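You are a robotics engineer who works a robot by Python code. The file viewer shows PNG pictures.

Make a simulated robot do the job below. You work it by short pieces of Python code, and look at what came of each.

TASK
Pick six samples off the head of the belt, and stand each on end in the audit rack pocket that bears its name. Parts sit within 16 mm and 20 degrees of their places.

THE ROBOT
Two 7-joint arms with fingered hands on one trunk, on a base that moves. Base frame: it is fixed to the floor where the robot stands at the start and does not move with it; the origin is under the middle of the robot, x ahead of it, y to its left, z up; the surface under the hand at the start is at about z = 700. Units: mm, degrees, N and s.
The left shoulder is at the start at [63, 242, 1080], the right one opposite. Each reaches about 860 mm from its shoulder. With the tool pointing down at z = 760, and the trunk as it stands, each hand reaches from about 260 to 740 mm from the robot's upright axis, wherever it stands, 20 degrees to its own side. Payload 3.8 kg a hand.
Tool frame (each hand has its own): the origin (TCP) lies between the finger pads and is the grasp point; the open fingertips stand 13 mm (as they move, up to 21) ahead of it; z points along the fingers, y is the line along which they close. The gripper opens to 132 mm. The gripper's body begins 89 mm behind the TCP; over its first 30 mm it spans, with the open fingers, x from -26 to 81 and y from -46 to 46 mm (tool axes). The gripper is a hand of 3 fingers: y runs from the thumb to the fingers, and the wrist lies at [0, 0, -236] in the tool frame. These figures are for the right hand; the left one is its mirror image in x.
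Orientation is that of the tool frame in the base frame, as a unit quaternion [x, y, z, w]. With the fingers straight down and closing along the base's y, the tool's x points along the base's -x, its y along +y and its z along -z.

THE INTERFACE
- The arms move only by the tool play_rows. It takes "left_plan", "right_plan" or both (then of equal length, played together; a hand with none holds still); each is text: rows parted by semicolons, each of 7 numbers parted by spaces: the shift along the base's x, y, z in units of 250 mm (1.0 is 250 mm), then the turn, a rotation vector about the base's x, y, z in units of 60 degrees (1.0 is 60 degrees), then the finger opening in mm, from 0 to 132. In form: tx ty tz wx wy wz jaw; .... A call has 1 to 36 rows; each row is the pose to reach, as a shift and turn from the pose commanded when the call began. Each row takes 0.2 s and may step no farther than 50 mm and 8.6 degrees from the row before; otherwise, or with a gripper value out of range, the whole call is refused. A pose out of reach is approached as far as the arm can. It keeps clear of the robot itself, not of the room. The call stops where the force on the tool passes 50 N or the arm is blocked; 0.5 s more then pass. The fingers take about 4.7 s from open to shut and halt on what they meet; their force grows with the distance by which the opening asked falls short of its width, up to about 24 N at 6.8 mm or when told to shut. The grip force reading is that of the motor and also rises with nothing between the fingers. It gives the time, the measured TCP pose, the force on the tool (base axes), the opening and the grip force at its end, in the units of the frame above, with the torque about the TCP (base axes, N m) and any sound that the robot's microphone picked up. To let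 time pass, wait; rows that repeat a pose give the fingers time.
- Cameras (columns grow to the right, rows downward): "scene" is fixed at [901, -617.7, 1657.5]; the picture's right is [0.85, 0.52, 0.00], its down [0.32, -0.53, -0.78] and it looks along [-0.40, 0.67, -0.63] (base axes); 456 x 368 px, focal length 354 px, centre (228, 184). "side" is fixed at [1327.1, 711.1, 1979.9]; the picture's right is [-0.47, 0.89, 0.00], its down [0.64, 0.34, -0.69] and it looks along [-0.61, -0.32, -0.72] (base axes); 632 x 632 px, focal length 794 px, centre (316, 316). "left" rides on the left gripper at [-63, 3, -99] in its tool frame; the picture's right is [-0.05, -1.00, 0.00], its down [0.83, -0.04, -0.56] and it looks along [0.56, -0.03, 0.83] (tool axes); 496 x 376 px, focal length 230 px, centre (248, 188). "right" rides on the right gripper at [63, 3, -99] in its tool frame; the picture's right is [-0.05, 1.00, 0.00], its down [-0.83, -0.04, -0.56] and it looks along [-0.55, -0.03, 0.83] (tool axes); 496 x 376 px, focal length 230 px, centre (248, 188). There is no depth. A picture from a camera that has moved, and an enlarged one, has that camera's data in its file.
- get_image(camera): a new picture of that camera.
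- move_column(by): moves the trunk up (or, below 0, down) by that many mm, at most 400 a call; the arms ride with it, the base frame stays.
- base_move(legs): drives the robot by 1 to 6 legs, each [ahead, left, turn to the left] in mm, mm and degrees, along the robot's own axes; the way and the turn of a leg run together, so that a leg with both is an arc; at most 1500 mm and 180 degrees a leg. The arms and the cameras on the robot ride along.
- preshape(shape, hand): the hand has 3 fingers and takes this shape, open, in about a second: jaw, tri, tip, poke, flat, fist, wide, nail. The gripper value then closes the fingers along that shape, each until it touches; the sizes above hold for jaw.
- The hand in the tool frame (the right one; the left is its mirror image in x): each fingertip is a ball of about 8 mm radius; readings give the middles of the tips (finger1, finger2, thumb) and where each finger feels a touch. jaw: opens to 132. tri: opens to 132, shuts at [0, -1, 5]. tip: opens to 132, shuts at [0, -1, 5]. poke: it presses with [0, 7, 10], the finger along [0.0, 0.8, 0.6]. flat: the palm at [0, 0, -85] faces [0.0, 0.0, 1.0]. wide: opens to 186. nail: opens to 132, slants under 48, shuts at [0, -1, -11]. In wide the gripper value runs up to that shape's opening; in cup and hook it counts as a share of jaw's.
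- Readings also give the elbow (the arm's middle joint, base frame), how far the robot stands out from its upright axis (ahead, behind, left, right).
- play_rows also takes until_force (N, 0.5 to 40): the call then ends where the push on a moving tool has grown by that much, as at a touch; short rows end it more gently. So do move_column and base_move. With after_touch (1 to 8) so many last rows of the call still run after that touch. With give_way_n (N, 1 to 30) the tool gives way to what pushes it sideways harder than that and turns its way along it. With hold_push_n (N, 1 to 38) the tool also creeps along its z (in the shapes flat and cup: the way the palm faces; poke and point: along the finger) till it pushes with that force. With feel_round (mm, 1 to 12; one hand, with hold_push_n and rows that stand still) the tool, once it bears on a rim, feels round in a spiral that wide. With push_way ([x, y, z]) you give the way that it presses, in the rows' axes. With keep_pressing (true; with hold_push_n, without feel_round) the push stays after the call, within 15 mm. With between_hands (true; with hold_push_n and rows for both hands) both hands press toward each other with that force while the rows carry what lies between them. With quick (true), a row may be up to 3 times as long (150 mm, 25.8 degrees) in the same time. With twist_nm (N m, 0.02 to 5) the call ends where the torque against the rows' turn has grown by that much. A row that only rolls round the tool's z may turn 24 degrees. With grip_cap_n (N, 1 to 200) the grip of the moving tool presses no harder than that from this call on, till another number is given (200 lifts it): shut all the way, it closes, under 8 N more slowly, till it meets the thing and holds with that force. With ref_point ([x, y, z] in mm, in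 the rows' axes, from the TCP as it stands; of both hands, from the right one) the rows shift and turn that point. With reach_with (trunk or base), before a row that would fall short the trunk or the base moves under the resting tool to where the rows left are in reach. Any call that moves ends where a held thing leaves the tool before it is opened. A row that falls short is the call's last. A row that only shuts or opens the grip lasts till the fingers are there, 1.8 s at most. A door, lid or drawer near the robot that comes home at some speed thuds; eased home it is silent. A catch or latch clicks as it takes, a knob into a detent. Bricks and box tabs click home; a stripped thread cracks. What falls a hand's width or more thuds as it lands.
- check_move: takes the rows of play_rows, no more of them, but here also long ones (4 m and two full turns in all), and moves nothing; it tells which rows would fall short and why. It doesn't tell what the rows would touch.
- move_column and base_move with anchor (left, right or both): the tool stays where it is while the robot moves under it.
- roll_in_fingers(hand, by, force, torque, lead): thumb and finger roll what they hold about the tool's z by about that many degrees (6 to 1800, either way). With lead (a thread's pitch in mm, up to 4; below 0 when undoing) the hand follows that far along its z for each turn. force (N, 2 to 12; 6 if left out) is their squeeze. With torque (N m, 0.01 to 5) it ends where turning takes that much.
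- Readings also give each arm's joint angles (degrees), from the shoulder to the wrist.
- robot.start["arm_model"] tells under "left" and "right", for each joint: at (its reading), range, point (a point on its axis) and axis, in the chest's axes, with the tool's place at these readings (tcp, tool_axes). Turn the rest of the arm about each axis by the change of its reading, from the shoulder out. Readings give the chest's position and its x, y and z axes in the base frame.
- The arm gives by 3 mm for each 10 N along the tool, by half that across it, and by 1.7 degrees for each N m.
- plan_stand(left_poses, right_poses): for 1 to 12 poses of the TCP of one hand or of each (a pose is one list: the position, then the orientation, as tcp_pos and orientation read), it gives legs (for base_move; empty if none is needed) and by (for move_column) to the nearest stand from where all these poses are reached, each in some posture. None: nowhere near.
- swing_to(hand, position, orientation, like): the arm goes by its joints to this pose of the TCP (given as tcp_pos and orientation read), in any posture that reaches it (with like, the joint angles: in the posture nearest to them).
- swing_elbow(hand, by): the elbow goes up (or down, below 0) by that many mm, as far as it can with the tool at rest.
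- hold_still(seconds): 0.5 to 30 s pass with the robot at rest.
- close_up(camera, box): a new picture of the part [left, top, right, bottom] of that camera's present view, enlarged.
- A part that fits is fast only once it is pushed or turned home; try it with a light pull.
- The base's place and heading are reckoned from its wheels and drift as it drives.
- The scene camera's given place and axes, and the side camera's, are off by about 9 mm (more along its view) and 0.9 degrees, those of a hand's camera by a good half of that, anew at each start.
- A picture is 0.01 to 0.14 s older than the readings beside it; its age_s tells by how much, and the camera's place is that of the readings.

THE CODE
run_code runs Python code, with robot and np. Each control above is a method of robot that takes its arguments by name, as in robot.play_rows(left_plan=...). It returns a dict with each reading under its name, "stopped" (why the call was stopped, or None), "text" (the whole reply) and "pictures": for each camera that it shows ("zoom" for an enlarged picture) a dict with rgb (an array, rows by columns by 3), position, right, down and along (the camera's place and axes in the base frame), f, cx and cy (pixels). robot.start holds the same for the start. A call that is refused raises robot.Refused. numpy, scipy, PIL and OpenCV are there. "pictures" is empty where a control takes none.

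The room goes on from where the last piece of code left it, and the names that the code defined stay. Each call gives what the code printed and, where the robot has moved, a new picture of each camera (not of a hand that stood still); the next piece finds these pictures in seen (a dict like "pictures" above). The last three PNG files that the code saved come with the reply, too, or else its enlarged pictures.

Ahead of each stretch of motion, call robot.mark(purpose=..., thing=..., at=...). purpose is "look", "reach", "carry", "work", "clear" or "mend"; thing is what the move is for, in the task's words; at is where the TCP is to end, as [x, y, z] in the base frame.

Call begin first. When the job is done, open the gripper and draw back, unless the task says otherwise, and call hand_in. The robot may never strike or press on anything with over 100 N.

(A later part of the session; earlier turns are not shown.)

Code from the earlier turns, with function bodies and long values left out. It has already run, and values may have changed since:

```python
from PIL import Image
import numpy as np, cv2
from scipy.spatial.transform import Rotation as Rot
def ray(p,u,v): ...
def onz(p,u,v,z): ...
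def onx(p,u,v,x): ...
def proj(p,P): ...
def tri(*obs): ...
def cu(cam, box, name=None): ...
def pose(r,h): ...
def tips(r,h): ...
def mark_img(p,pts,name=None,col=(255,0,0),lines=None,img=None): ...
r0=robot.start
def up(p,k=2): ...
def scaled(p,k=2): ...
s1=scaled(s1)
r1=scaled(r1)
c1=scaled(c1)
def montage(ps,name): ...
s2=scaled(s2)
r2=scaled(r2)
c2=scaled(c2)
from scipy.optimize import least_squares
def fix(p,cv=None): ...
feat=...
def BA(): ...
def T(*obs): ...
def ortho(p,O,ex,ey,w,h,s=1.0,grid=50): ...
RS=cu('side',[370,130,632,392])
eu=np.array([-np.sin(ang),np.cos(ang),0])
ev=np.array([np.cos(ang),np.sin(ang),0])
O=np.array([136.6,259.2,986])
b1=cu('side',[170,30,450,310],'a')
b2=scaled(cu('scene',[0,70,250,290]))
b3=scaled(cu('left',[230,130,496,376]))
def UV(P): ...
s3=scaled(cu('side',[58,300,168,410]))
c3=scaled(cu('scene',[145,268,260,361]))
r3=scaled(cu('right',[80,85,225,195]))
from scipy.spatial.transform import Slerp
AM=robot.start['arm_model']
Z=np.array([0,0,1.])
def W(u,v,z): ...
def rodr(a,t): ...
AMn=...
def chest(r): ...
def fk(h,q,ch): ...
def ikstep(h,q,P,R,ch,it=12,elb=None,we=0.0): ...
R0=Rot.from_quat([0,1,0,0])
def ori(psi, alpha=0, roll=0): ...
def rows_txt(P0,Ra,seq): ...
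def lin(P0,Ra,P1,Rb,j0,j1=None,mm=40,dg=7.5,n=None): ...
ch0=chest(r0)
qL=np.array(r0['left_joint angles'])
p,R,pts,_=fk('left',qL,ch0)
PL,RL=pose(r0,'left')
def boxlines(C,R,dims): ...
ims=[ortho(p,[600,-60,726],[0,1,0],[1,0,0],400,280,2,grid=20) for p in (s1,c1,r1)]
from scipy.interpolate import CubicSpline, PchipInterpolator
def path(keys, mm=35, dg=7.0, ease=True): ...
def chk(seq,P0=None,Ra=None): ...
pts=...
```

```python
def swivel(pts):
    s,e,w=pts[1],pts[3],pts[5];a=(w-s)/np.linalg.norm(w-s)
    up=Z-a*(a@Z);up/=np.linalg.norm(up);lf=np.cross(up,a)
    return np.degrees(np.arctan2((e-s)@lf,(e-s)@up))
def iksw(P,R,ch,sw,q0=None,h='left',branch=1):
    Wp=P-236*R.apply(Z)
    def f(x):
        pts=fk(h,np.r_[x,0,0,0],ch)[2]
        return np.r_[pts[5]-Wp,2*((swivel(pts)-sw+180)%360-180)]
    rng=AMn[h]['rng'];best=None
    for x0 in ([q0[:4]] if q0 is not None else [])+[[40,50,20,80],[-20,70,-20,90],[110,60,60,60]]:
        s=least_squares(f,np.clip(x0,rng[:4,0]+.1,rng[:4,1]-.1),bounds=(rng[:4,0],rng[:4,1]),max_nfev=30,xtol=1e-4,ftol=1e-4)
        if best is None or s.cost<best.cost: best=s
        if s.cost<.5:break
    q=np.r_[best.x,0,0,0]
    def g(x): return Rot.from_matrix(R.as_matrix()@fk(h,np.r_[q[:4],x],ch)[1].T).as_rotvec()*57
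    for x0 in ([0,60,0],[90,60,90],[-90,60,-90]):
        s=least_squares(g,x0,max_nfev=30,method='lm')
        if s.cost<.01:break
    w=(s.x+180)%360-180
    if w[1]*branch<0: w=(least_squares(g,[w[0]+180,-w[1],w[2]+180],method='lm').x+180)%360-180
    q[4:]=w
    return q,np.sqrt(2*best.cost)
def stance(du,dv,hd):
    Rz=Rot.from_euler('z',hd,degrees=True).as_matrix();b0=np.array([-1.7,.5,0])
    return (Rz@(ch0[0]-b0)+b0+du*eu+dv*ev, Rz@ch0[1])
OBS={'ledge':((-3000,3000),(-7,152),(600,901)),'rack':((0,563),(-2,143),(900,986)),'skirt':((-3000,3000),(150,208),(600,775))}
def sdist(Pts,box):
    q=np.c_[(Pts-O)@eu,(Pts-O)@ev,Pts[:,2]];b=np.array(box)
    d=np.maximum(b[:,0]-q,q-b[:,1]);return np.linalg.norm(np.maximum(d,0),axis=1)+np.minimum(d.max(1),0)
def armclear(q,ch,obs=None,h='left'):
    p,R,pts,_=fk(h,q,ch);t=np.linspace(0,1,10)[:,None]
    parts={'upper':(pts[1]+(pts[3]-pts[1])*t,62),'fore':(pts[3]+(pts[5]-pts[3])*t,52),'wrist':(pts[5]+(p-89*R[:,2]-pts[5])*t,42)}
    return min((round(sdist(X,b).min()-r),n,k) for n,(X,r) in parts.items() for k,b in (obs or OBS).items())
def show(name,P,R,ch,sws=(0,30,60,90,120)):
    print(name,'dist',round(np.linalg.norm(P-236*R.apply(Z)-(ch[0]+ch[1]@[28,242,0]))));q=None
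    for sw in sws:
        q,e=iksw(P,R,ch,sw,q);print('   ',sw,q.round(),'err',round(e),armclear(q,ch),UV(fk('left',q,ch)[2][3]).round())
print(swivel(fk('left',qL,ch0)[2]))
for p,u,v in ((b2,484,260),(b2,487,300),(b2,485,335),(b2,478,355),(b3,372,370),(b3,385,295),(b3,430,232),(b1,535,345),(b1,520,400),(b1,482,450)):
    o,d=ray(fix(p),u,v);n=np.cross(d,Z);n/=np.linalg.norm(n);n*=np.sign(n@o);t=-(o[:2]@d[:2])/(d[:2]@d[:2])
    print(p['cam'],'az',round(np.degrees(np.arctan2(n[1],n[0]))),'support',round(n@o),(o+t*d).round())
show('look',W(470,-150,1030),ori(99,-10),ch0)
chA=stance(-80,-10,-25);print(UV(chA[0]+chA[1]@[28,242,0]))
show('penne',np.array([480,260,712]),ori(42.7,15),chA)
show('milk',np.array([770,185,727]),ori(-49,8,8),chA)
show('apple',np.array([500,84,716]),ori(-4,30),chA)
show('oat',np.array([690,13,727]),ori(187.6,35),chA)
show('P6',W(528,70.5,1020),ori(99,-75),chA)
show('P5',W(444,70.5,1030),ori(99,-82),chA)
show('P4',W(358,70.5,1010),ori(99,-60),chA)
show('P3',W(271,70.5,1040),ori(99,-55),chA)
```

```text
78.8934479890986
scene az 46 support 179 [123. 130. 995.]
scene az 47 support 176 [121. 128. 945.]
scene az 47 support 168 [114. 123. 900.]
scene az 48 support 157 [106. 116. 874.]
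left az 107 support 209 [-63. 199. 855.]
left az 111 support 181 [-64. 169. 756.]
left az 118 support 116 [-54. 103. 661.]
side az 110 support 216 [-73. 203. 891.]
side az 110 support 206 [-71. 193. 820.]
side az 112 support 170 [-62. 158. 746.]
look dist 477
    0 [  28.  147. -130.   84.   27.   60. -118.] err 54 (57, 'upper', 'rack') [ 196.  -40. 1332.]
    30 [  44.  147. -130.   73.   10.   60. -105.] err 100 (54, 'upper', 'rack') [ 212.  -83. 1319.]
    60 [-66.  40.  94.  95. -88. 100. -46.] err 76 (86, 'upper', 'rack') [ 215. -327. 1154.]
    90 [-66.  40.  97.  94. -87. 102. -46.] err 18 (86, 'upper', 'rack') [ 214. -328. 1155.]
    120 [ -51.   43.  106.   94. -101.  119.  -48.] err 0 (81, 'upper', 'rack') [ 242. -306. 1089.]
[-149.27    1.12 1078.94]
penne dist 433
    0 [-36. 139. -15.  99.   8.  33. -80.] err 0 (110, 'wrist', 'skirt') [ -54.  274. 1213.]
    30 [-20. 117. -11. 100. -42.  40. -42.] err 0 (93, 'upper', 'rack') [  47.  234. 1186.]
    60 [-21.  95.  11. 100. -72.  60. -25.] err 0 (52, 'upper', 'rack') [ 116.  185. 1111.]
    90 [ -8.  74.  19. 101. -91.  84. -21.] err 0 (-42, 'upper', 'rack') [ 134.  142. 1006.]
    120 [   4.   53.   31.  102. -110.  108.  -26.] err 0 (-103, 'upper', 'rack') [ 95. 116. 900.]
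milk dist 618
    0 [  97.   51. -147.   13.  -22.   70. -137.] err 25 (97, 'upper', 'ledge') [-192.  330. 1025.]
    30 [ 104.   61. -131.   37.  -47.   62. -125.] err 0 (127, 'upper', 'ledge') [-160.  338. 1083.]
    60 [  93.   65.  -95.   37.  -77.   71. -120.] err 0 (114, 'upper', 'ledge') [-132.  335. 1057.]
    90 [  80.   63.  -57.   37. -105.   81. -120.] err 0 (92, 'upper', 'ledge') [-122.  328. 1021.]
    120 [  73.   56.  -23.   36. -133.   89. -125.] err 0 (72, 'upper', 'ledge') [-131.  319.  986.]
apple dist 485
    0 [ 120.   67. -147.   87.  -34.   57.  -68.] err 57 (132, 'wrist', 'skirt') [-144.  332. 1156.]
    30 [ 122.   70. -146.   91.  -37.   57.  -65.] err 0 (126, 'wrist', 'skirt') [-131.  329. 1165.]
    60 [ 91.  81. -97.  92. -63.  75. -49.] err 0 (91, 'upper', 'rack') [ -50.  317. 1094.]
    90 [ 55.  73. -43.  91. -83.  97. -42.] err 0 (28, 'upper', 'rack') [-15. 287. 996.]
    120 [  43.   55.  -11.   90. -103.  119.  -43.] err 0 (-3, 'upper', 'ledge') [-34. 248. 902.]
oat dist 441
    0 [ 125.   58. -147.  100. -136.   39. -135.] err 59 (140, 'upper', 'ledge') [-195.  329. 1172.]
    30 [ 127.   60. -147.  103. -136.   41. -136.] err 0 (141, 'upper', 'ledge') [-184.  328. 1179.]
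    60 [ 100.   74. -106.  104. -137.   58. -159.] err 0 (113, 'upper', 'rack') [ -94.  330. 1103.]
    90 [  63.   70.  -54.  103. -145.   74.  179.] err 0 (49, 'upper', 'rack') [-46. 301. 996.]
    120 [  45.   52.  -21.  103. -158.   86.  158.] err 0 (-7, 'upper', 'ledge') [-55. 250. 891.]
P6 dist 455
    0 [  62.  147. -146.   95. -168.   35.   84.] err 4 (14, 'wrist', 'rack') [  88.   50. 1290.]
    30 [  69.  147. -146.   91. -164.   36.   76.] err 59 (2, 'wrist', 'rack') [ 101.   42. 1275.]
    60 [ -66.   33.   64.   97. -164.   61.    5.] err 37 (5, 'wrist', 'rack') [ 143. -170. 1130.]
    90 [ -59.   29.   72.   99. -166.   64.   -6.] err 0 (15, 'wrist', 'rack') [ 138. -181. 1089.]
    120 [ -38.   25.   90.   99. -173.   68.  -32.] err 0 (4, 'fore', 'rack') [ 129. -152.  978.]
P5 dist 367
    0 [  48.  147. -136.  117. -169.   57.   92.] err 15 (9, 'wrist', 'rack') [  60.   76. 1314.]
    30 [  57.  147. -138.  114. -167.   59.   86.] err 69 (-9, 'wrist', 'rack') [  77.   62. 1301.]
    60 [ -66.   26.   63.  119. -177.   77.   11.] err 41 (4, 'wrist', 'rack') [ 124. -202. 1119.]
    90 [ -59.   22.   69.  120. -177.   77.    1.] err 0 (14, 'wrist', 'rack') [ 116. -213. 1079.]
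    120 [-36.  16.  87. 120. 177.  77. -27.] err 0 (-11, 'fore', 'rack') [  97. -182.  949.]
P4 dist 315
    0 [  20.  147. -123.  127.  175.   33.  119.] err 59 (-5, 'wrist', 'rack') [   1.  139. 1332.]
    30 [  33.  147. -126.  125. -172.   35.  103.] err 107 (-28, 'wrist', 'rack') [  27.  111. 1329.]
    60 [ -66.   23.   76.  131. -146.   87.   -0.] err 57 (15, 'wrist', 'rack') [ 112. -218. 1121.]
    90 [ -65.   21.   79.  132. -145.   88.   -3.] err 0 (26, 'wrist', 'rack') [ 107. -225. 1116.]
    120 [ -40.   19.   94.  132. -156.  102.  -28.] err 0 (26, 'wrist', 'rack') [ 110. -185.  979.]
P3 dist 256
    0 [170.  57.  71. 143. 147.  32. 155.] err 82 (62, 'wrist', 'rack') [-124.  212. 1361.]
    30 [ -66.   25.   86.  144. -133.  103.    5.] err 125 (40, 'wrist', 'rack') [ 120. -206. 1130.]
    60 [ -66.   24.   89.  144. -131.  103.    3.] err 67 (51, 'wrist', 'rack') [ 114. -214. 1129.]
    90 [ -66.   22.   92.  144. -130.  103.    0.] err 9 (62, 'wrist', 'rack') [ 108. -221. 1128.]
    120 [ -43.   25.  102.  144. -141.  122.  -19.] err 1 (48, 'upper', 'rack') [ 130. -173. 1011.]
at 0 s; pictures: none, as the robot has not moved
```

```python
def camL(p,R):
    return dict(position=p+R@[-63,3,-99],right=R@[-.05,-1,0],down=R@[.83,-.04,-.56],along=R@[.56,-.03,.83],f=229.7,cx=248,cy=188)
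def jpath(qa,qb,ch,obs=None,n=11):
    pa=fk('left',qa,ch)[0];pb=fk('left',qb,ch)[0]
    for t in np.linspace(0,1,n):
        q=qa+(qb-qa)*t;p,R,pts,_=fk('left',q,ch)
        print('  %.1f'%t,UV(p).round(),'wr',UV(pts[5]).round(),'el',UV(pts[3]).round(),armclear(q,ch,obs),'dev',round(np.linalg.norm(p-(pa+(pb-pa)*t))))
for a,u,v,z,sw in (((105,0,0),450,-120,1040,0),((110,-5,0),450,-120,1040,95),((110,-5,-15),440,-120,1040,95),((110,-5,15),440,-100,1040,95)):
    P=W(u,v,z);R=ori(*a);q,e=iksw(P,R,ch0,sw);print(a,q.round(),e)
    c=camL(P,R.as_matrix());print(UV(c['position']),[tuple(proj(c,W(uu,-2,945)).round()) for uu in (58,168,271,358,444,528)],proj(c,[130,100,900]),proj(c,[280,0,100]))
    jpath(qL,q,ch0,n=6)
```

```text
(105, 0, 0) [ 170.   76.   64.   91.   50.   76. -124.] 106.8220525519848
[ 512.34 -129.57 1139.  ] [(np.float64(278.0), np.float64(340.0)), (np.float64(294.0), np.float64(308.0)), (np.float64(315.0), np.float64(267.0)), (np.float64(339.0), np.float64(219.0)), (np.float64(374.0), np.float64(148.0)), (np.float64(429.0), np.float64(40.0))] [245.6  358.16] [266.47 204.84]
  0.0 [  54.  236. 1179.] wr [  54.  235. 1416.] el [ 223.   24. 1288.] (58, 'upper', 'rack') dev 0
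  0.2 [ -14.  122. 1321.] wr [ 131.   77. 1502.] el [ 264.   -3. 1246.] (54, 'upper', 'rack') dev 230
  0.4 [  18.  -84. 1390.] wr [ 232.  -66. 1488.] el [ 280.   18. 1205.] (56, 'upper', 'rack') dev 380
  0.6 [ 150. -261. 1308.] wr [ 330. -143. 1406.] el [ 268.   63. 1199.] (64, 'upper', 'rack') dev 394
  0.8 [ 315. -269. 1133.] wr [ 401. -143. 1314.] el [ 235.   94. 1241.] (74, 'upper', 'rack') dev 254
  1.0 [ 436.  -97. 1025.] wr [ 436.  -97. 1261.] el [ 197.   75. 1313.] (84, 'upper', 'rack') dev 0
(110, -5, 0) [-66.  45.  99.  94. -84. 108. -30.] 9.076891779253788
[ 502.56 -133.27 1144.11] [(np.float64(260.0), np.float64(366.0)), (np.float64(279.0), np.float64(330.0)), (np.float64(303.0), np.float64(286.0)), (np.float64(330.0), np.float64(236.0)), (np.float64(367.0), np.float64(167.0)), (np.float64(419.0), np.float64(71.0))] [222.32 386.58] [254.32 224.24]
  0.0 [  54.  236. 1179.] wr [  54.  235. 1416.] el [ 223.   24. 1288.] (58, 'upper', 'rack') dev 0
  0.2 [ 104.  259. 1102.] wr [ 146.  276. 1334.] el [ 271.   37. 1205.] (62, 'upper', 'rack') dev 110
  0.4 [ 183.  243. 1028.] wr [ 258.  259. 1252.] el [ 308.  -10. 1131.] (66, 'upper', 'rack') dev 180
  0.6 [285. 176. 973.] wr [ 365.  174. 1196.] el [ 321. -104. 1093.] (36, 'wrist', 'rack') dev 195
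  0.8 [387.  48. 966.] wr [ 433.   34. 1198.] el [ 297. -215. 1104.] (25, 'wrist', 'rack') dev 140
  1.0 [ 450. -119. 1037.] wr [ 430. -115. 1273.] el [ 231. -309. 1162.] (86, 'upper', 'rack') dev 0
(110, -5, -15) [-66.  35.  99.  98. -75.  96. -33.] 12.956518014784443
[ 487.44 -159.63 1139.79] [(np.float64(246.0), np.float64(357.0)), (np.float64(262.0), np.float64(317.0)), (np.float64(282.0), np.float64(269.0)), (np.float64(304.0), np.float64(216.0)), (np.float64(332.0), np.float64(147.0)), (np.float64(370.0), np.float64(55.0))] [207.02 390.82] [211.01 222.57]
  0.0 [  54.  236. 1179.] wr [  54.  235. 1416.] el [ 223.   24. 1288.] (58, 'upper', 'rack') dev 0
  0.2 [  95.  259. 1097.] wr [ 154.  275. 1326.] el [ 276.   35. 1196.] (62, 'upper', 'rack') dev 114
  0.4 [ 168.  245. 1022.] wr [ 271.  247. 1235.] el [ 313.  -23. 1113.] (63, 'upper', 'rack') dev 186
  0.6 [269. 179. 967.] wr [ 377.  145. 1175.] el [ 318. -130. 1073.] (22, 'wrist', 'rack') dev 202
  0.8 [375.  52. 961.] wr [ 435.  -14. 1180.] el [ 279. -252. 1088.] (16, 'wrist', 'rack') dev 145
  1.0 [ 441. -119. 1037.] wr [ 409. -175. 1264.] el [ 193. -347. 1150.] (86, 'upper', 'rack') dev 0
(110, -5, 15) [-66.  55.  97.  93. -89. 119. -25.] 0.8968426402569696
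[ 497.73  -86.72 1141.34] [(np.float64(264.0), np.float64(368.0)), (np.float64(285.0), np.float64(335.0)), (np.float64(312.0), np.float64(293.0)), (np.float64(345.0), np.float64(241.0)), (np.float64(392.0), np.float64(166.0)), (np.float64(467.0), np.float64(48.0))] [231.21 380.18] [295.15 229.07]
  0.0 [  54.  236. 1179.] wr [  54.  235. 1416.] el [ 223.   24. 1288.] (58, 'upper', 'rack') dev 0
  0.2 [ 109.  255. 1106.] wr [ 134.  277. 1340.] el [ 266.   40. 1214.] (62, 'upper', 'rack') dev 101
  0.4 [ 188.  238. 1034.] wr [ 235.  270. 1264.] el [ 302.    3. 1148.] (67, 'upper', 'rack') dev 164
  0.6 [285. 171. 982.] wr [ 337.  205. 1210.] el [ 320.  -76. 1112.] (50, 'wrist', 'rack') dev 177
  0.8 [380.  52. 976.] wr [ 412.   92. 1206.] el [ 309. -175. 1120.] (35, 'wrist', 'rack') dev 126
  1.0 [ 440. -100. 1039.] wr [ 431.  -36. 1267.] el [ 263. -264. 1172.] (86, 'upper', 'rack') dev 0
at 0 s; pictures: none, as the robot has not moved
```

```python
import time,itertools
t0=time.time();rs=np.random.RandomState(0);good=[]
while time.time()-t0<40:
    a=(rs.uniform(90,140),rs.uniform(-30,-5),rs.uniform(-25,5));u=rs.uniform(400,560);v=rs.uniform(-150,-110);z=rs.uniform(1020,1050)
    vu=rs.uniform(250,480);vv=rs.uniform(100,230);va=(a[0]*rs.uniform(.4,.8),rs.uniform(-30,0),rs.uniform(-25,15))
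    keys=[(PL,(0,0,0),132),(W(vu,vv,1045),va,132),(W(u,v,z),a,132)]
    seq=path(keys)
    if len(seq)>36: continue
    t=chk(seq)
    if 'would fall short' not in t: good.append(keys);print(np.round(a),round(u),round(v),round(z),'via',round(vu),round(vv),np.round(va),len(seq),t)
    else: print('x',end='')
```

```text
xxxxxxxxxxxxxxxxxxxxxxxxxxx[133.  -6.   4.] 545 -119 1030 via 269 153 [ 66. -26. -23.] 24 every row is in reach
xxxxxxxxxxxxxxxxxxxxx[137. -30.  -6.] 496 -126 1049 via 254 191 [100. -15. -12.] 28 every row is in reach
xxxxxxxxxxxxxxxxxxxxxxxxxxxxxxxxxxxxxxxxx[ 91. -18.  -4.] 407 -115 1036 via 257 129 [ 71. -13. -21.] 21 every row is in reach
xxxx[106. -10.  -4.] 489 -122 1033 via 251 101 [ 64. -28. -23.] 22 every row is in reach
xxxxxxxx[138. -22.  -0.] 417 -125 1043 via 286 155 [104. -27. -24.] 27 every row is in reach
xx[136.  -8.  -1.] 546 -139 1031 via 337 173 [ 91. -21. -24.] 27 every row is in reach
xxxxxxxxxxx[121. -29. -25.] 455 -117 1046 via 471 108 [ 50.  -3. -13.] 27 every row is in reach
xxxxxxxxxxxxxxxx
at 0 s; pictures: scene, side
```

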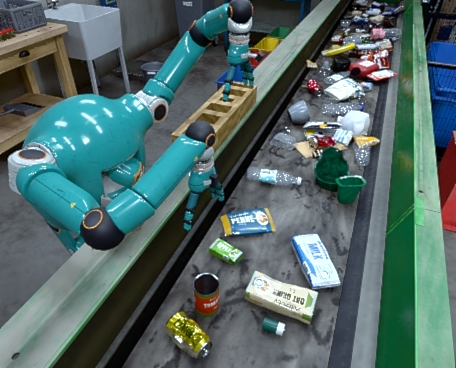

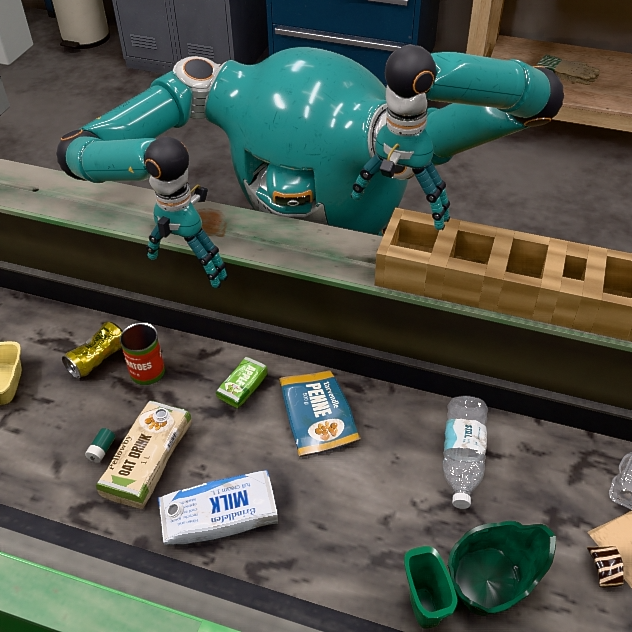

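```python
def handpts(j):
    g=j/2+8;S_=[]
    for sgn,xs in ((1,(-12,12)),(-1,(0,))):
        for x in xs:
            S_+= [(x,sgn*g,4,10),(x,sgn*(g+4),-20,13),(x,sgn*(g*.6+24),-45,14),(x,sgn*(g*.3+28),-70,14)]
    S_+=[(0,25,-110,28),(0,-25,-110,28),(0,0,-140,35),(-66,0,-104,22),(40,0,-110,17),(40,0,-135,17),(0,0,-185,35),(0,0,-236,45)]
    return np.array(S_,float)
def handclear(P,R,j,obs=None):
    H=handpts(j);X=P+R.apply(H[:,:3])
    return min((round(float((sdist(X,b)-H[:,3]).min())),k) for k,b in (obs or OBS).items())
cur=dict(P=PL.copy(),a=(0,0,0),R=RL,j=132);last=r0
def report(r):
    global last
    last=r;P,R=pose(r,'left');q=np.array(r['left_joint angles']);ch=chest(r)
    print('stopped:',r['stopped'],'| t',r['time_s'])
    print(' tcp',P,'uv',UV(P),'ang',(R*R0.inv()).as_euler('ZXY',degrees=True)[[0,2,1]],'gap',r['left_finger_gap'],'grip',r['left_grasp_force'],'F',r['left_ft_force'],'T',r['left_wrist_torque'])
    print(' q',q,'elbow',UV(r['left_elbow']),'sw',round(swivel(fk('left',q,ch)[2])),armclear(q,ch),'chest',ch[0],r['robot x, y, heading'])
    std=set(r0.keys())
    for k in r:
        if k not in std: print(' ',k,r[k])
    print(' ',[l for l in r['text'].split('\n') if l.split(':')[0] not in r])
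def play(seq,a=None,**kw):
    r=robot.play_rows(left_plan=rows_txt(cur['P'],cur['R'],seq),**kw)
    cur.update(P=np.array(seq[-1][0]),R=seq[-1][1],j=seq[-1][2])
    if a is not None: cur['a']=tuple(a)
    report(r);return r
keys=[tuple(k) for k in good[3]];keys[1]=(keys[1][0]+12*Z,keys[1][1],132)
seq=path(keys);t=chk(seq);hc=min(handclear(*s) for s in seq);print(t,hc)
if 'every row' in t and hc[0]>=15:
    robot.mark(purpose='look',thing='names on the audit rack pockets',at=list(keys[-1][0].round()))
    r=play(seq,keys[-1][1])
```

```text
every row is in reach (16, 'rack')
stopped: None | t 5.5
 tcp [ -58.5  723.7 1033.1] uv [ 489.3  -120.03 1033.1 ] ang [105.54 -10.11  -3.44] gap 131.9 grip 0.0 F [0.8, -0.1, -0.3] T [0.04, 0.05, 0.03]
 q [-59.2  46.1 100.9  89.4 -92.7 107.9 -39. ] elbow [ 242.55 -300.86 1131.4 ] sw 108 (84, 'upper', 'rack') chest [  36.8    0.1 1090.9] [-1.7, 0.5, 0.0]
  left joints allow a turn about the tool's z of [130.0, -210.0]
  []
at 5 s; pictures: scene, left, side
```

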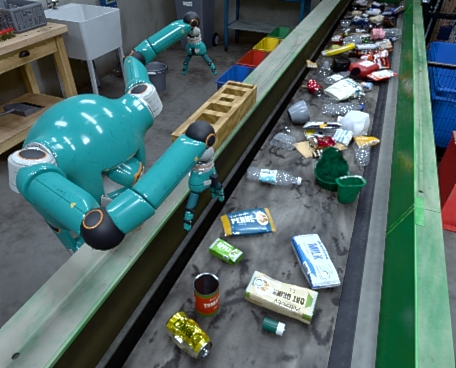

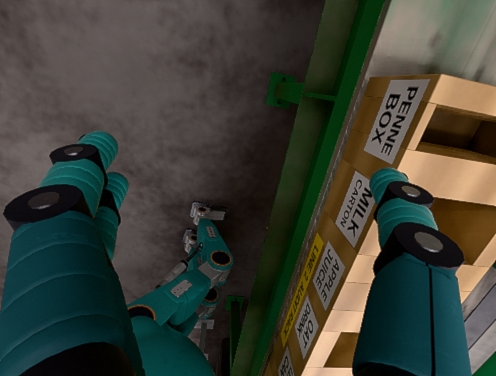

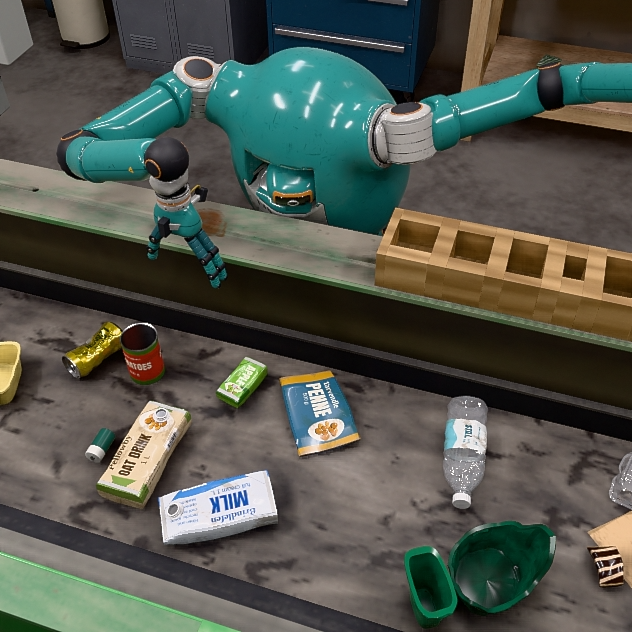

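```python
Lk=dict(seen['left'],cam='left')
la=cu('left',[250,300,350,376]); lb=cu('left',[265,190,390,345]); lc=scaled(cu('left',[330,60,496,290]))
ims=[ortho(p,W(330,-2,990),-eu,-Z,330,95,4,grid=0) for p in (la,lb)]
Image.fromarray(np.vstack(ims)).save('a.png')
ld=scaled(cu('left',[110,185,310,376]),2.5); ld['rgb']=np.clip((ld['rgb']/255.)**.6*255,0,255).astype(np.uint8)
montage([ld],'b')
RC2=scaled(cu('scene',[165,75,265,155]));montage([lc,RC2],'c')
```

```text
at 5 s; pictures: a.png, b.png, c.png
```

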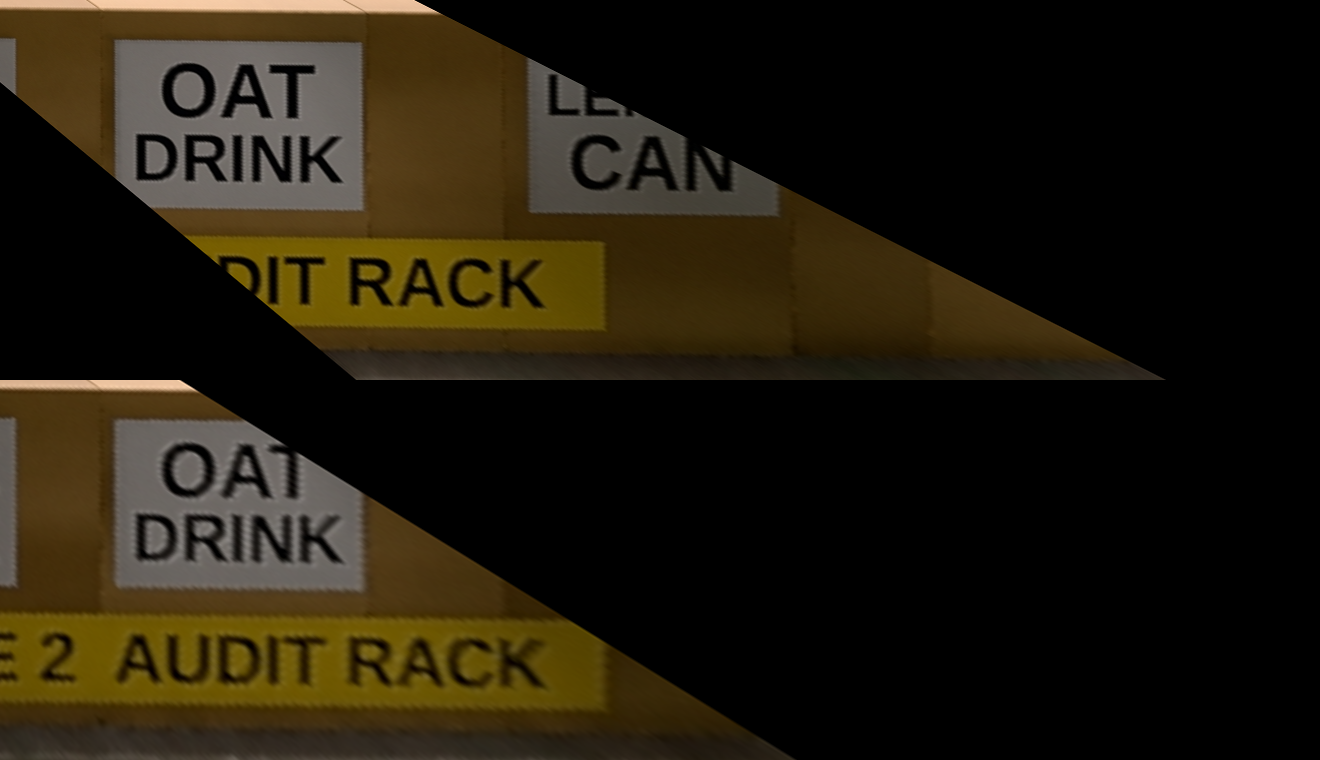

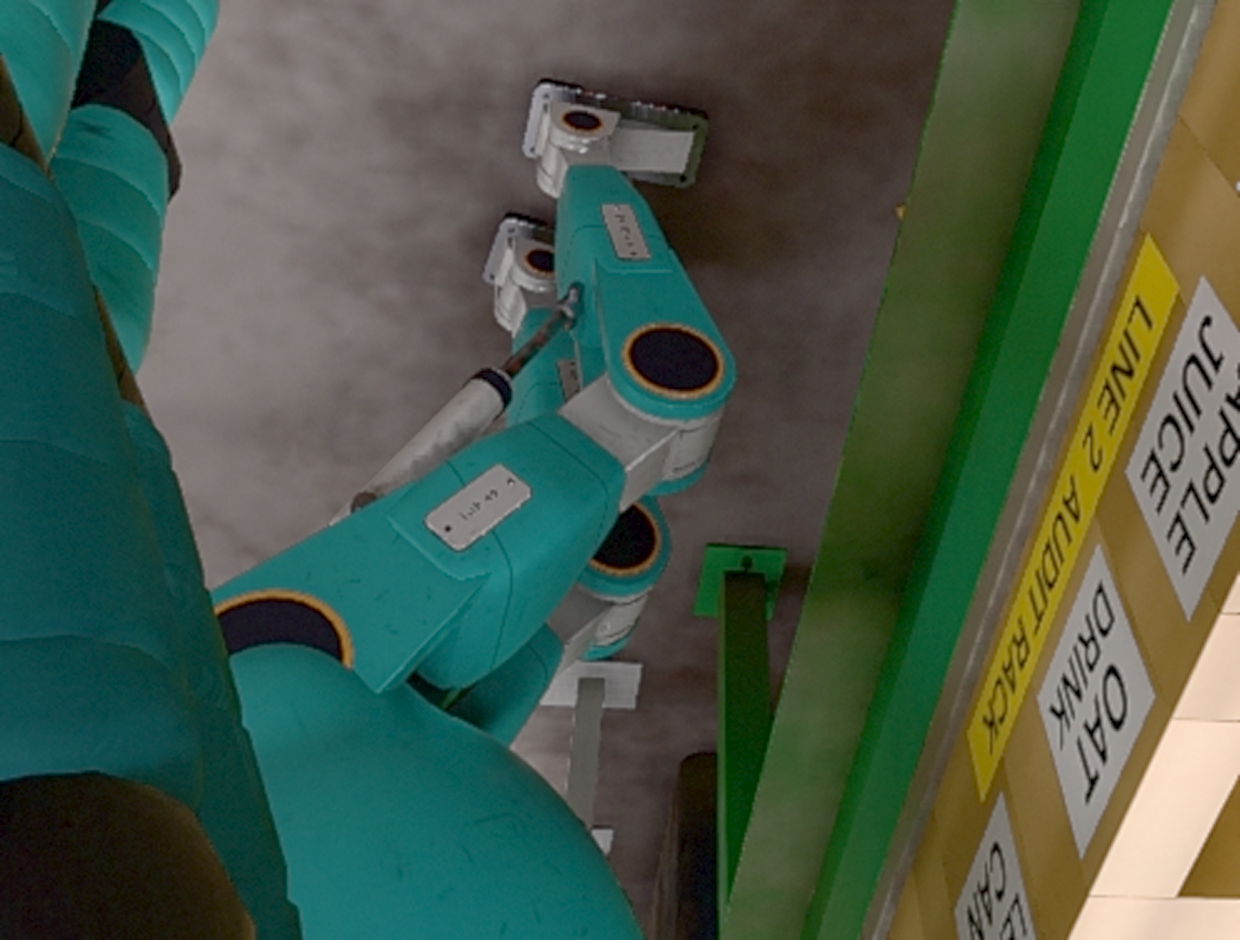

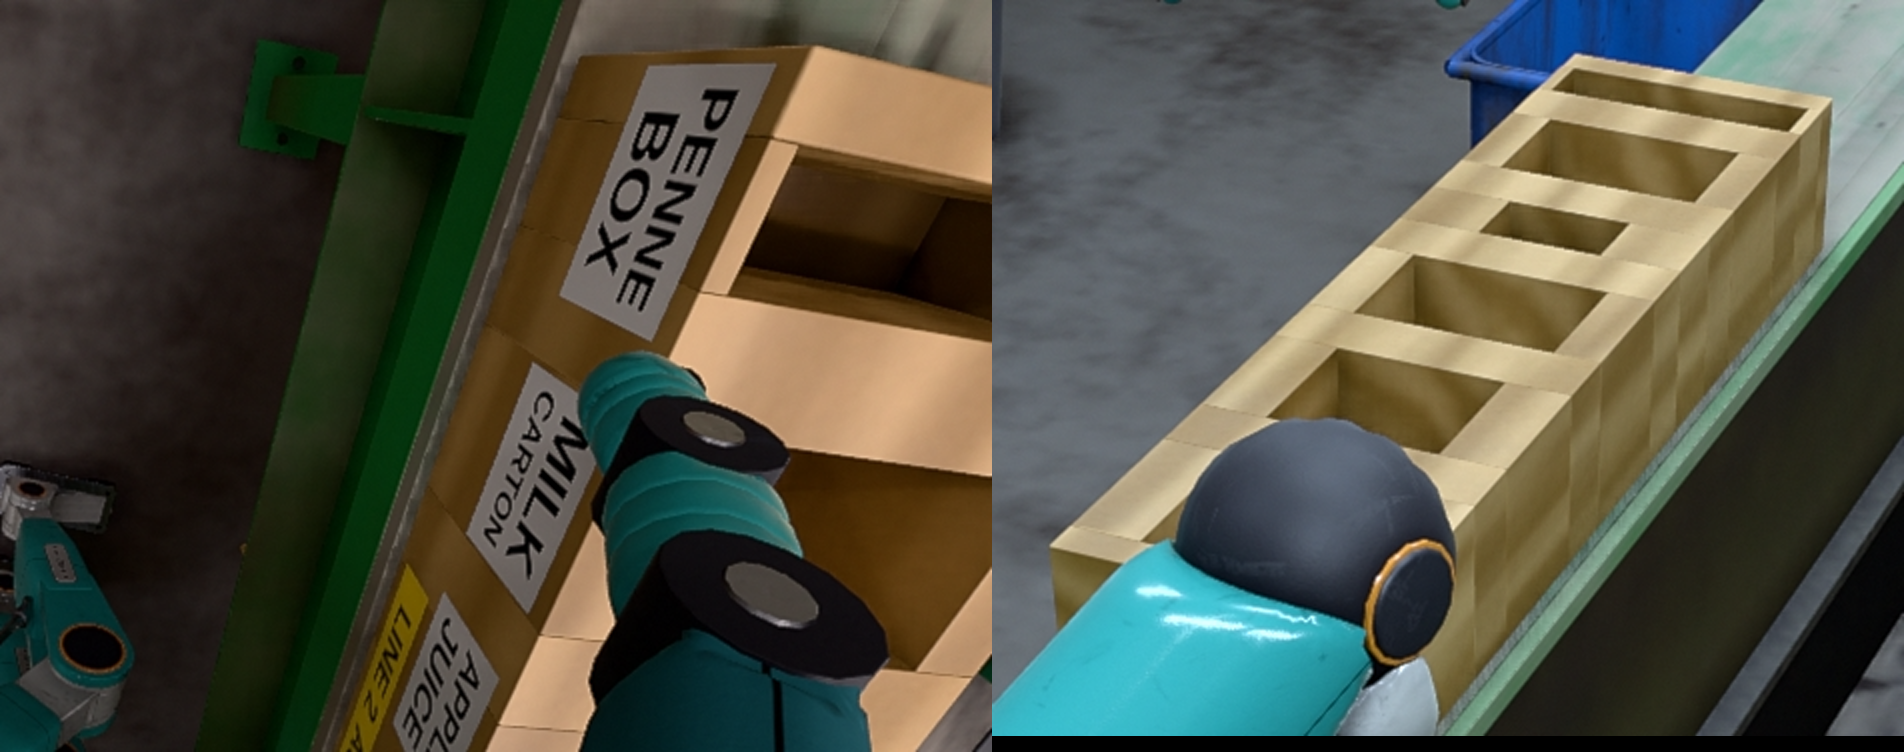

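```python
feat['rkEnd']=[(lc,815,45),(RC2,1576-992,55)]
feat['p6far']=[(lc,798,144),(RC2,1575-992,68)]
feat['p6near']=[(lc,726,295),(RC2,1550-992,89)]
feat['p5nb']=[(lc,917,671),(RC2,1700-992,202),(RS,*proj(fix(RS),W(411.5,122,986)))]
PX=BA()
for n in PX:
    if n[0]=='r' or n[1:2].isdigit(): print(n,UV(PX[n]),T(*feat[n])[1])
f=fix(ld)
def onv(p,u,v,vv):
    o,d=ray(p,u,v);return o+d*(vv-(o-O)@ev)/(d@ev)
def ony(p,u,v,y):
    o,d=ray(p,u,v);return o+d*(y-o[1])/d[1]
print('foot',[onz(f,*x,10).round() for x in ((540,82),(708,112),(697,186),(524,155),(505,215))])
print('conv leg',[UV(onz(f,*x,5)).round() for x in ((706,545),(786,549),(694,615))],'grey',[UV(onz(f,*x,5)).round() for x in ((642,663),(545,705))],UV(onz(f,680,755,0)))
print('other leg',[UV(onz(fix(lc),*x,5)).round() for x in ((257,41),(338,55),(240,147))])
for y in (140,170,200): print('knee',ony(f,674,360,y).round(),ony(f,737,365,y).round(),'hip',ony(f,280,650,y).round())
for vv in (-7,10,30,50): print('flange',vv,UV(onv(f,955,0,vv)).round(),UV(onv(f,728,930,vv)).round(),'top',UV(onv(f,1170,0,vv)).round(),UV(onv(f,870,930,vv)).round())
for u,v in ((520,750),(570,805),(610,870),(638,930)): print('belly',UV(ony(f,u,v,60)).round(),ony(f,u,v,60).round())
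```

```text
side [-2.12  0.67  4.21  0.25 -0.2   0.62]
scene [ 7.45  1.56 10.78  0.64  0.14 -0.45]
left [ 0.78  2.32 -1.52 -0.49  0.34 -0.45]
right [ 0.27  2.05  4.73 -0.39 -0.   -0.14]
rms 0.5141220831848238
rk0 [ -1.05  -0.42 987.79] [0.6, 0.4, 0.8]
rk1 [ -1.25 142.31 985.2 ] [0.5, 0.5]
rk2 [ -1.04 142.88 902.27] [0.2, 0.2]
p1a [ 16.49  28.13 984.44] [0.2, 0.2]
p1b [ 16.6  109.8  984.54] [0.2, 0.2]
p2c [203.45 110.97 985.39] [0.5, 0.7, 0.5]
p2d [203.04  30.22 987.09] [0.1, 0.1, 0.2]
rkEnd [558.38  -0.04 988.06] [0.3, 0.3]
p6far [540.81   6.31 988.22] [0.0, 0.0]
p6near [508.38   5.67 988.89] [0.1, 0.1]
p5nb [410.44 123.86 987.55] [1.0, 1.1, 0.5]
foot [array([-90., 133.,  10.]), array([100., 150.,  10.]), array([116.,  51.,  10.]), array([-85.,  36.,  10.]), array([-87., -51.,  10.])]
conv leg [array([-790.,   40.,    5.]), array([-788.,  153.,    5.]), array([-932.,   43.,    5.])] grey [array([-1039.,   -20.,     5.]), array([-1143.,  -153.,     5.])] [-1253.81    63.95     0.  ]
other leg [array([606.,  42.,   5.]), array([609., 157.,   5.]), array([468.,  47.,   5.])]
knee [ 77. 140. 416.] [131. 140. 406.] hip [-134.  140.  709.]
knee [ 70. 170. 452.] [121. 170. 442.] hip [-131.  170.  730.]
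knee [ 62. 200. 487.] [111. 200. 477.] hip [-129.  200.  751.]
flange -7 [355.  -7. 710.] [-303.   -7.  721.] top [437.  -7. 894.] [ 52.  -7. 901.]
flange 10 [332.  10. 652.] [-415.   10.  665.] top [424.  10. 861.] [-12.  10. 868.]
flange 30 [305.  30. 584.] [-546.   30.  598.] top [410.  30. 821.] [-87.  30. 830.]
flange 50 [277.  50. 515.] [-677.   50.  531.] top [395.  50. 782.] [-162.   50.  792.]
belly [-177. -153.  692.] [ 13.  60. 692.]
belly [-183. -119.  720.] [ 48.  60. 720.]
belly [-187.  -92.  752.] [ 75.  60. 752.]
belly [-190.  -74.  780.] [ 93.  60. 780.]
at 5 s; pictures: none, as the robot has not moved
```

```python
OBS['rack']=((-1,560),(-1,143),(900,987))
PK={'tin':57,'can':167.3,'oat':270.3,'apple':357,'milk':442.7,'penne':525};VC=71
def dirv(a): return np.array([np.cos(np.radians(a)),np.sin(np.radians(a)),0])
IT={'penne':(np.array([472.7,253.2,713]),42.7),'milk':(np.array([757,199.7,726]),-49),'apple':(np.array([481.7,85,716]),-3.9),'oat':(np.array([718.5,16.4,726]),187.6),'can':(np.array([555.2,-230.4,732.5]),-11)}
def allik(P,R,ch,n=40,obs=None):
    rs=np.random.RandomState(1);rng=AMn['left']['rng'];out=[]
    for i in range(n):
        q0=rng[:,0]+(rng[:,1]-rng[:,0])*rs.uniform(.1,.9,7)
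        q,e,pts=ikstep('left',q0,P,R,ch,it=40)
        if e<.5: out.append((round(swivel(pts)),q,armclear(q,ch,obs)))
    return sorted(out,key=lambda x:x[0])
def brief(name,P,R,ch,obs=None,n=50):
    s=allik(P,R,ch,n,obs);print(name,'dist',round(np.linalg.norm(P-236*R.apply(Z)-(ch[0]+ch[1]@[28,242,0]))),len(s));l=-999
    for sw,q,c in s:
        if abs(sw)<135 and sw-l>=22: print('   ',sw,q.round().astype(int),c);l=sw
chA=stance(-200,-20,-33);print(UV(chA[0]+chA[1]@[28,242,0]))
for n,d,al,ro,zp in (('penne',25,15,0,1029),('milk',25,8,5,1033),('apple',31,30,0,1016),('oat',25,35,0,1033),('can',33,40,0,1019)):
    C,ps=IT[n];brief(n,C+d*dirv(ps),ori(ps,al,ro),chA);brief(' place',W(PK[n],VC,zp),ori(99,al-90),chA)
brief('tin',np.array([536,-114,787]),ori(0),chA);brief(' place',W(57,VC,1016),ori(99),chA)
hz=scaled(cu('scene',[165,10,241,80]));montage([hz],'a')
ims=[ortho(p,IT['penne'][0]-110*dirv(42.7)-80*dirv(132.7),dirv(132.7),dirv(42.7),160,220,3,grid=20) for p in (s2,c2,r2)]
montage(ims,'b')
```

```text
[-297.06   12.2  1078.94]
penne dist 503 44
    -125 [  64   43  117   83  -63 -111   48] (21, 'upper', 'ledge')
    -101 [ 78  52 129  82 -81 -96  43] (69, 'upper', 'ledge')
    -61 [ 100   71  146   81 -112  -68   47] (123, 'wrist', 'skirt')
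    -26 [ -58  129  -26   80   34   51 -112] (123, 'wrist', 'skirt')
    -4 [-23 118 -42  82   5  46 -95] (123, 'wrist', 'skirt')
    23 [ 102  120 -147   81  -33   50  -73] (123, 'wrist', 'skirt')
    68 [-38  74  32  81 -75  74 -50] (26, 'fore', 'rack')
    93 [-24  62  41  82 -93  91 -48] (-48, 'upper', 'rack')
 place dist 597 23
    -99 [145 144  49  28 -50 -18  58] (23, 'wrist', 'rack')
    -75 [136 142  80  27 -62 -13  47] (23, 'wrist', 'rack')
    -52 [-62  85 -62  50 150  13 172] (23, 'wrist', 'rack')
    -23 [117 146 146  28 -92  -2  26] (23, 'wrist', 'rack')
    86 [ -58   41   69   50 -154   35  -18] (23, 'wrist', 'rack')
    113 [-47  38  90  50  17 -40 144] (23, 'wrist', 'rack')
milk dist 622 30
    -134 [ 75  52  87  28 -53 -85  13] (76, 'upper', 'ledge')
    -111 [ 82  53 106  28 -76 -80  11] (86, 'upper', 'ledge')
    -62 [  93   59  147   28   57   68 -167] (108, 'upper', 'ledge')
    11 [  91   75 -140   28  157  -63   31] (118, 'upper', 'ledge')
    64 [ 70  79 -69  28 102 -73  40] (102, 'upper', 'ledge')
    90 [ 61  75 -38  28  78 -80  40] (90, 'upper', 'ledge')
    113 [ 58  70 -12  27  56 -85  38] (79, 'upper', 'ledge')
 place dist 510 16
    -77 [   3   98 -147   83   -8  -35   -6] (16, 'wrist', 'rack')
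    -46 [ 93 124 147  76   0 -32 -43] (16, 'wrist', 'rack')
    78 [ -66   28   63   84    7  -51 -172] (16, 'wrist', 'rack')
    100 [-53  23  78  84   4 -53 169] (16, 'wrist', 'rack')
apple dist 475 35
    -126 [  76   14   97   93  -78 -114   24] (-16, 'upper', 'ledge')
    -104 [  90   18  113   93   87   98 -158] (39, 'upper', 'ledge')
    -53 [ 116   42  146   91 -130  -62   36] (137, 'upper', 'ledge')
    -6 [ -51  147   -6   86   -3   53 -103] (133, 'upper', 'ledge')
    20 [-55 130  17  86 147 -59  98] (134, 'upper', 'ledge')
    43 [  84  102 -106   93  -58   69  -69] (126, 'upper', 'ledge')
    84 [  9  81  -2  91 -85  98 -58] (66, 'upper', 'rack')
    107 [  12   65   13   91   79 -115  121] (7, 'upper', 'ledge')
 place dist 457 23
    -77 [ 64 105 147  94 -50 -46  23] (31, 'wrist', 'rack')
    92 [ -64   20   79  100 -143   69  -19] (31, 'wrist', 'rack')
    129 [-39  21 104  99  21 -83 135] (20, 'fore', 'rack')
oat dist 399 42
    -134 [  69   -5   85  113  -22  -81 -127] (-90, 'upper', 'ledge')
    -111 [  88   -2  108  113  -29  -72 -147] (-34, 'upper', 'ledge')
    16 [-43 140   6 107  22 -29  61] (130, 'upper', 'ledge')
    39 [ 120   97 -146  112   27  -40   33] (138, 'upper', 'ledge')
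    63 [ 24  97 -33 112  37 -52   7] (117, 'upper', 'ledge')
    87 [   9   79   -4  111 -144   64  168] (60, 'upper', 'rack')
 place dist 389 28
    -118 [  37   78  141  113  134   83 -134] (53, 'fore', 'rack')
    -92 [ 73  93 124 111 -54 -65  31] (55, 'wrist', 'rack')
    -68 [ -33  127 -112  116  122   47 -163] (55, 'wrist', 'rack')
    -36 [  17  143 -141  114  125   24  172] (55, 'wrist', 'rack')
    97 [ -65   15   87  117 -136   84  -18] (55, 'wrist', 'rack')
can dist 612 27
    -95 [  99    9  105   43  -87 -115   78] (55, 'upper', 'ledge')
    -73 [ 106   13  127   43 -107 -106   79] (84, 'upper', 'ledge')
    22 [ 110   42 -142   43  -13   90  -73] (125, 'upper', 'ledge')
    56 [ 100   49 -106   43  136  -96  118] (109, 'upper', 'ledge')
    80 [ 90  49 -78  43 -65 104 -56] (90, 'upper', 'ledge')
    102 [  82   46  -54   43   95 -112  126] (70, 'upper', 'ledge')
 place dist 304 22
    -131 [  38   66  130  132  132  104 -134] (41, 'upper', 'ledge')
    -105 [ 69  80 117 131 -57 -84  31] (47, 'wrist', 'rack')
    -83 [-66 137 -90 135 -60 -63  22] (47, 'wrist', 'rack')
    -51 [170  77  57 131 -53 -40  -3] (47, 'wrist', 'rack')
    97 [-66  11  90 135  51 -96 172] (47, 'wrist', 'rack')
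tin dist 355 38
    -124 [  85  -17   78  125  -64 -115   45] (-53, 'upper', 'ledge')
    -90 [ 117  -13  115  124  102   85 -145] (95, 'upper', 'ledge')
    -49 [143  10 147 123 -93 -47  32] (121, 'wrist', 'skirt')
    25 [-19 147   6 119 -59  30 -25] (121, 'wrist', 'skirt')
    54 [ 141   94 -144  123  -89   52  -10] (121, 'wrist', 'skirt')
    76 [ 58  96 -47 124 -94  73 -10] (120, 'upper', 'ledge')
    101 [ 34  78 -10 122  77 -95 167] (72, 'upper', 'ledge')
    123 [  32   59    3  122   65 -115  160] (7, 'upper', 'ledge')
 place dist 398 28
    -102 [  69   94  112  110   75  113 -146] (76, 'wrist', 'rack')
    -80 [ -44  129 -118  115 -116  -94   43] (76, 'wrist', 'rack')
    -46 [   2  146 -140  113 -137  -72   59] (76, 'wrist', 'rack')
    105 [-65  19 102 115 -76 114 -11] (76, 'wrist', 'rack')
at 5 s; pictures: a.png, b.png
```

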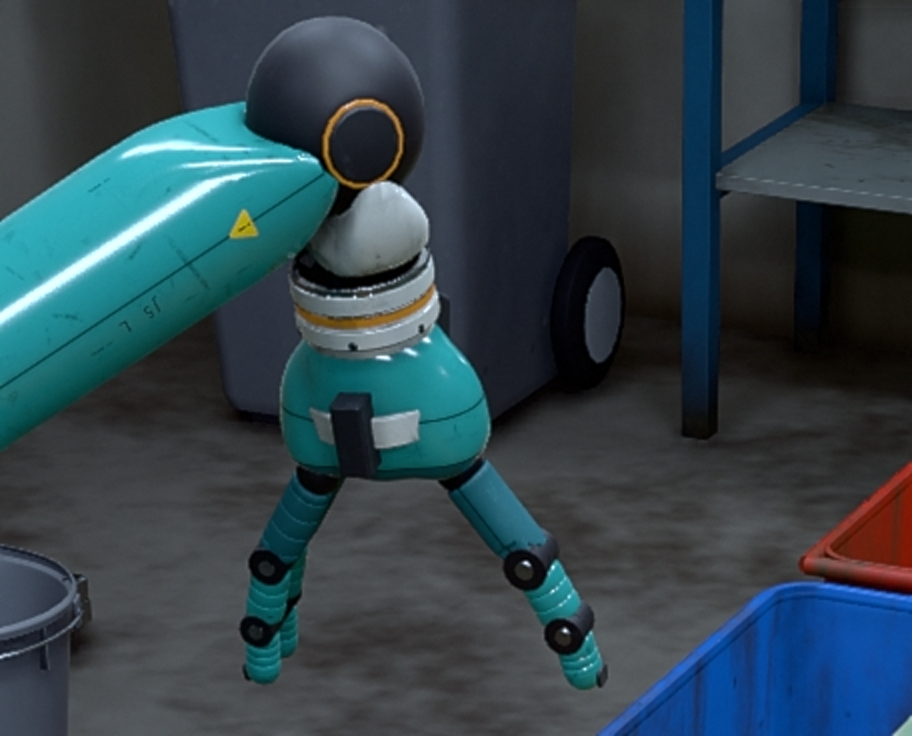

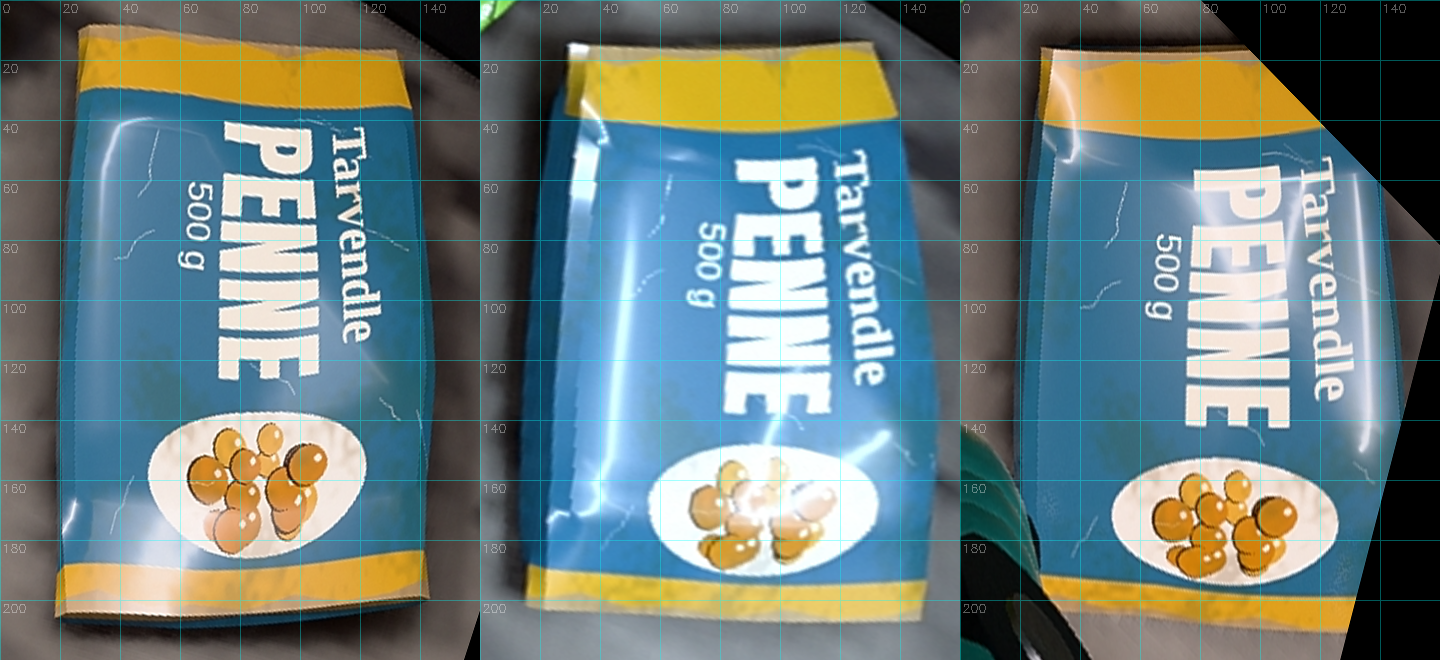

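```python
def sync(r):
    P,R=pose(r,'left');e=(R*R0.inv()).as_euler('ZXY',degrees=True)[[0,2,1]]
    e[0]+=360*np.round((cur['a'][0]-e[0])/360)
    cur.update(P=P,R=R,a=tuple(e))
sh=-195*eu-22*ev
robot.mark(purpose='reach',thing='penne box (step to the working stand)',at=list((cur['P']+sh).round()))
r=robot.base_move(legs=[[float(sh[0]),float(sh[1]),0]]);report(r);sync(r)
print(UV(np.r_[r['robot x, y, heading'][:2],0]))
la=cu('left',[250,170,420,370])
Image.fromarray(ortho(la,W(230,-1,990),-eu,-Z,240,95,4,grid=0)).save('a.png')
le=scaled(cu('left',[150,150,496,376]));montage([le],'b')
```

```text
stopped: None | t 8.0
 tcp [ -50.2  521.5 1032.8] uv [ 288.29 -143.47 1032.8 ] ang [105.53 -10.17  -3.53] gap 131.9 grip 0.1 F [0.3, 0.6, 1.1] T [0.01, -0.04, 0.03]
 q [-59.2  46.  100.9  89.6 -92.8 107.8 -38.8] elbow [  43.68 -323.75 1131.7 ] sw 108 (157, 'wrist', 'rack') chest [  43.9 -202.8 1090. ] [9.9, -205.0, -0.0]
  []
[-438.66 -197.76    0.  ]
at 8 s; pictures: scene, right, left, side, a.png, b.png
```

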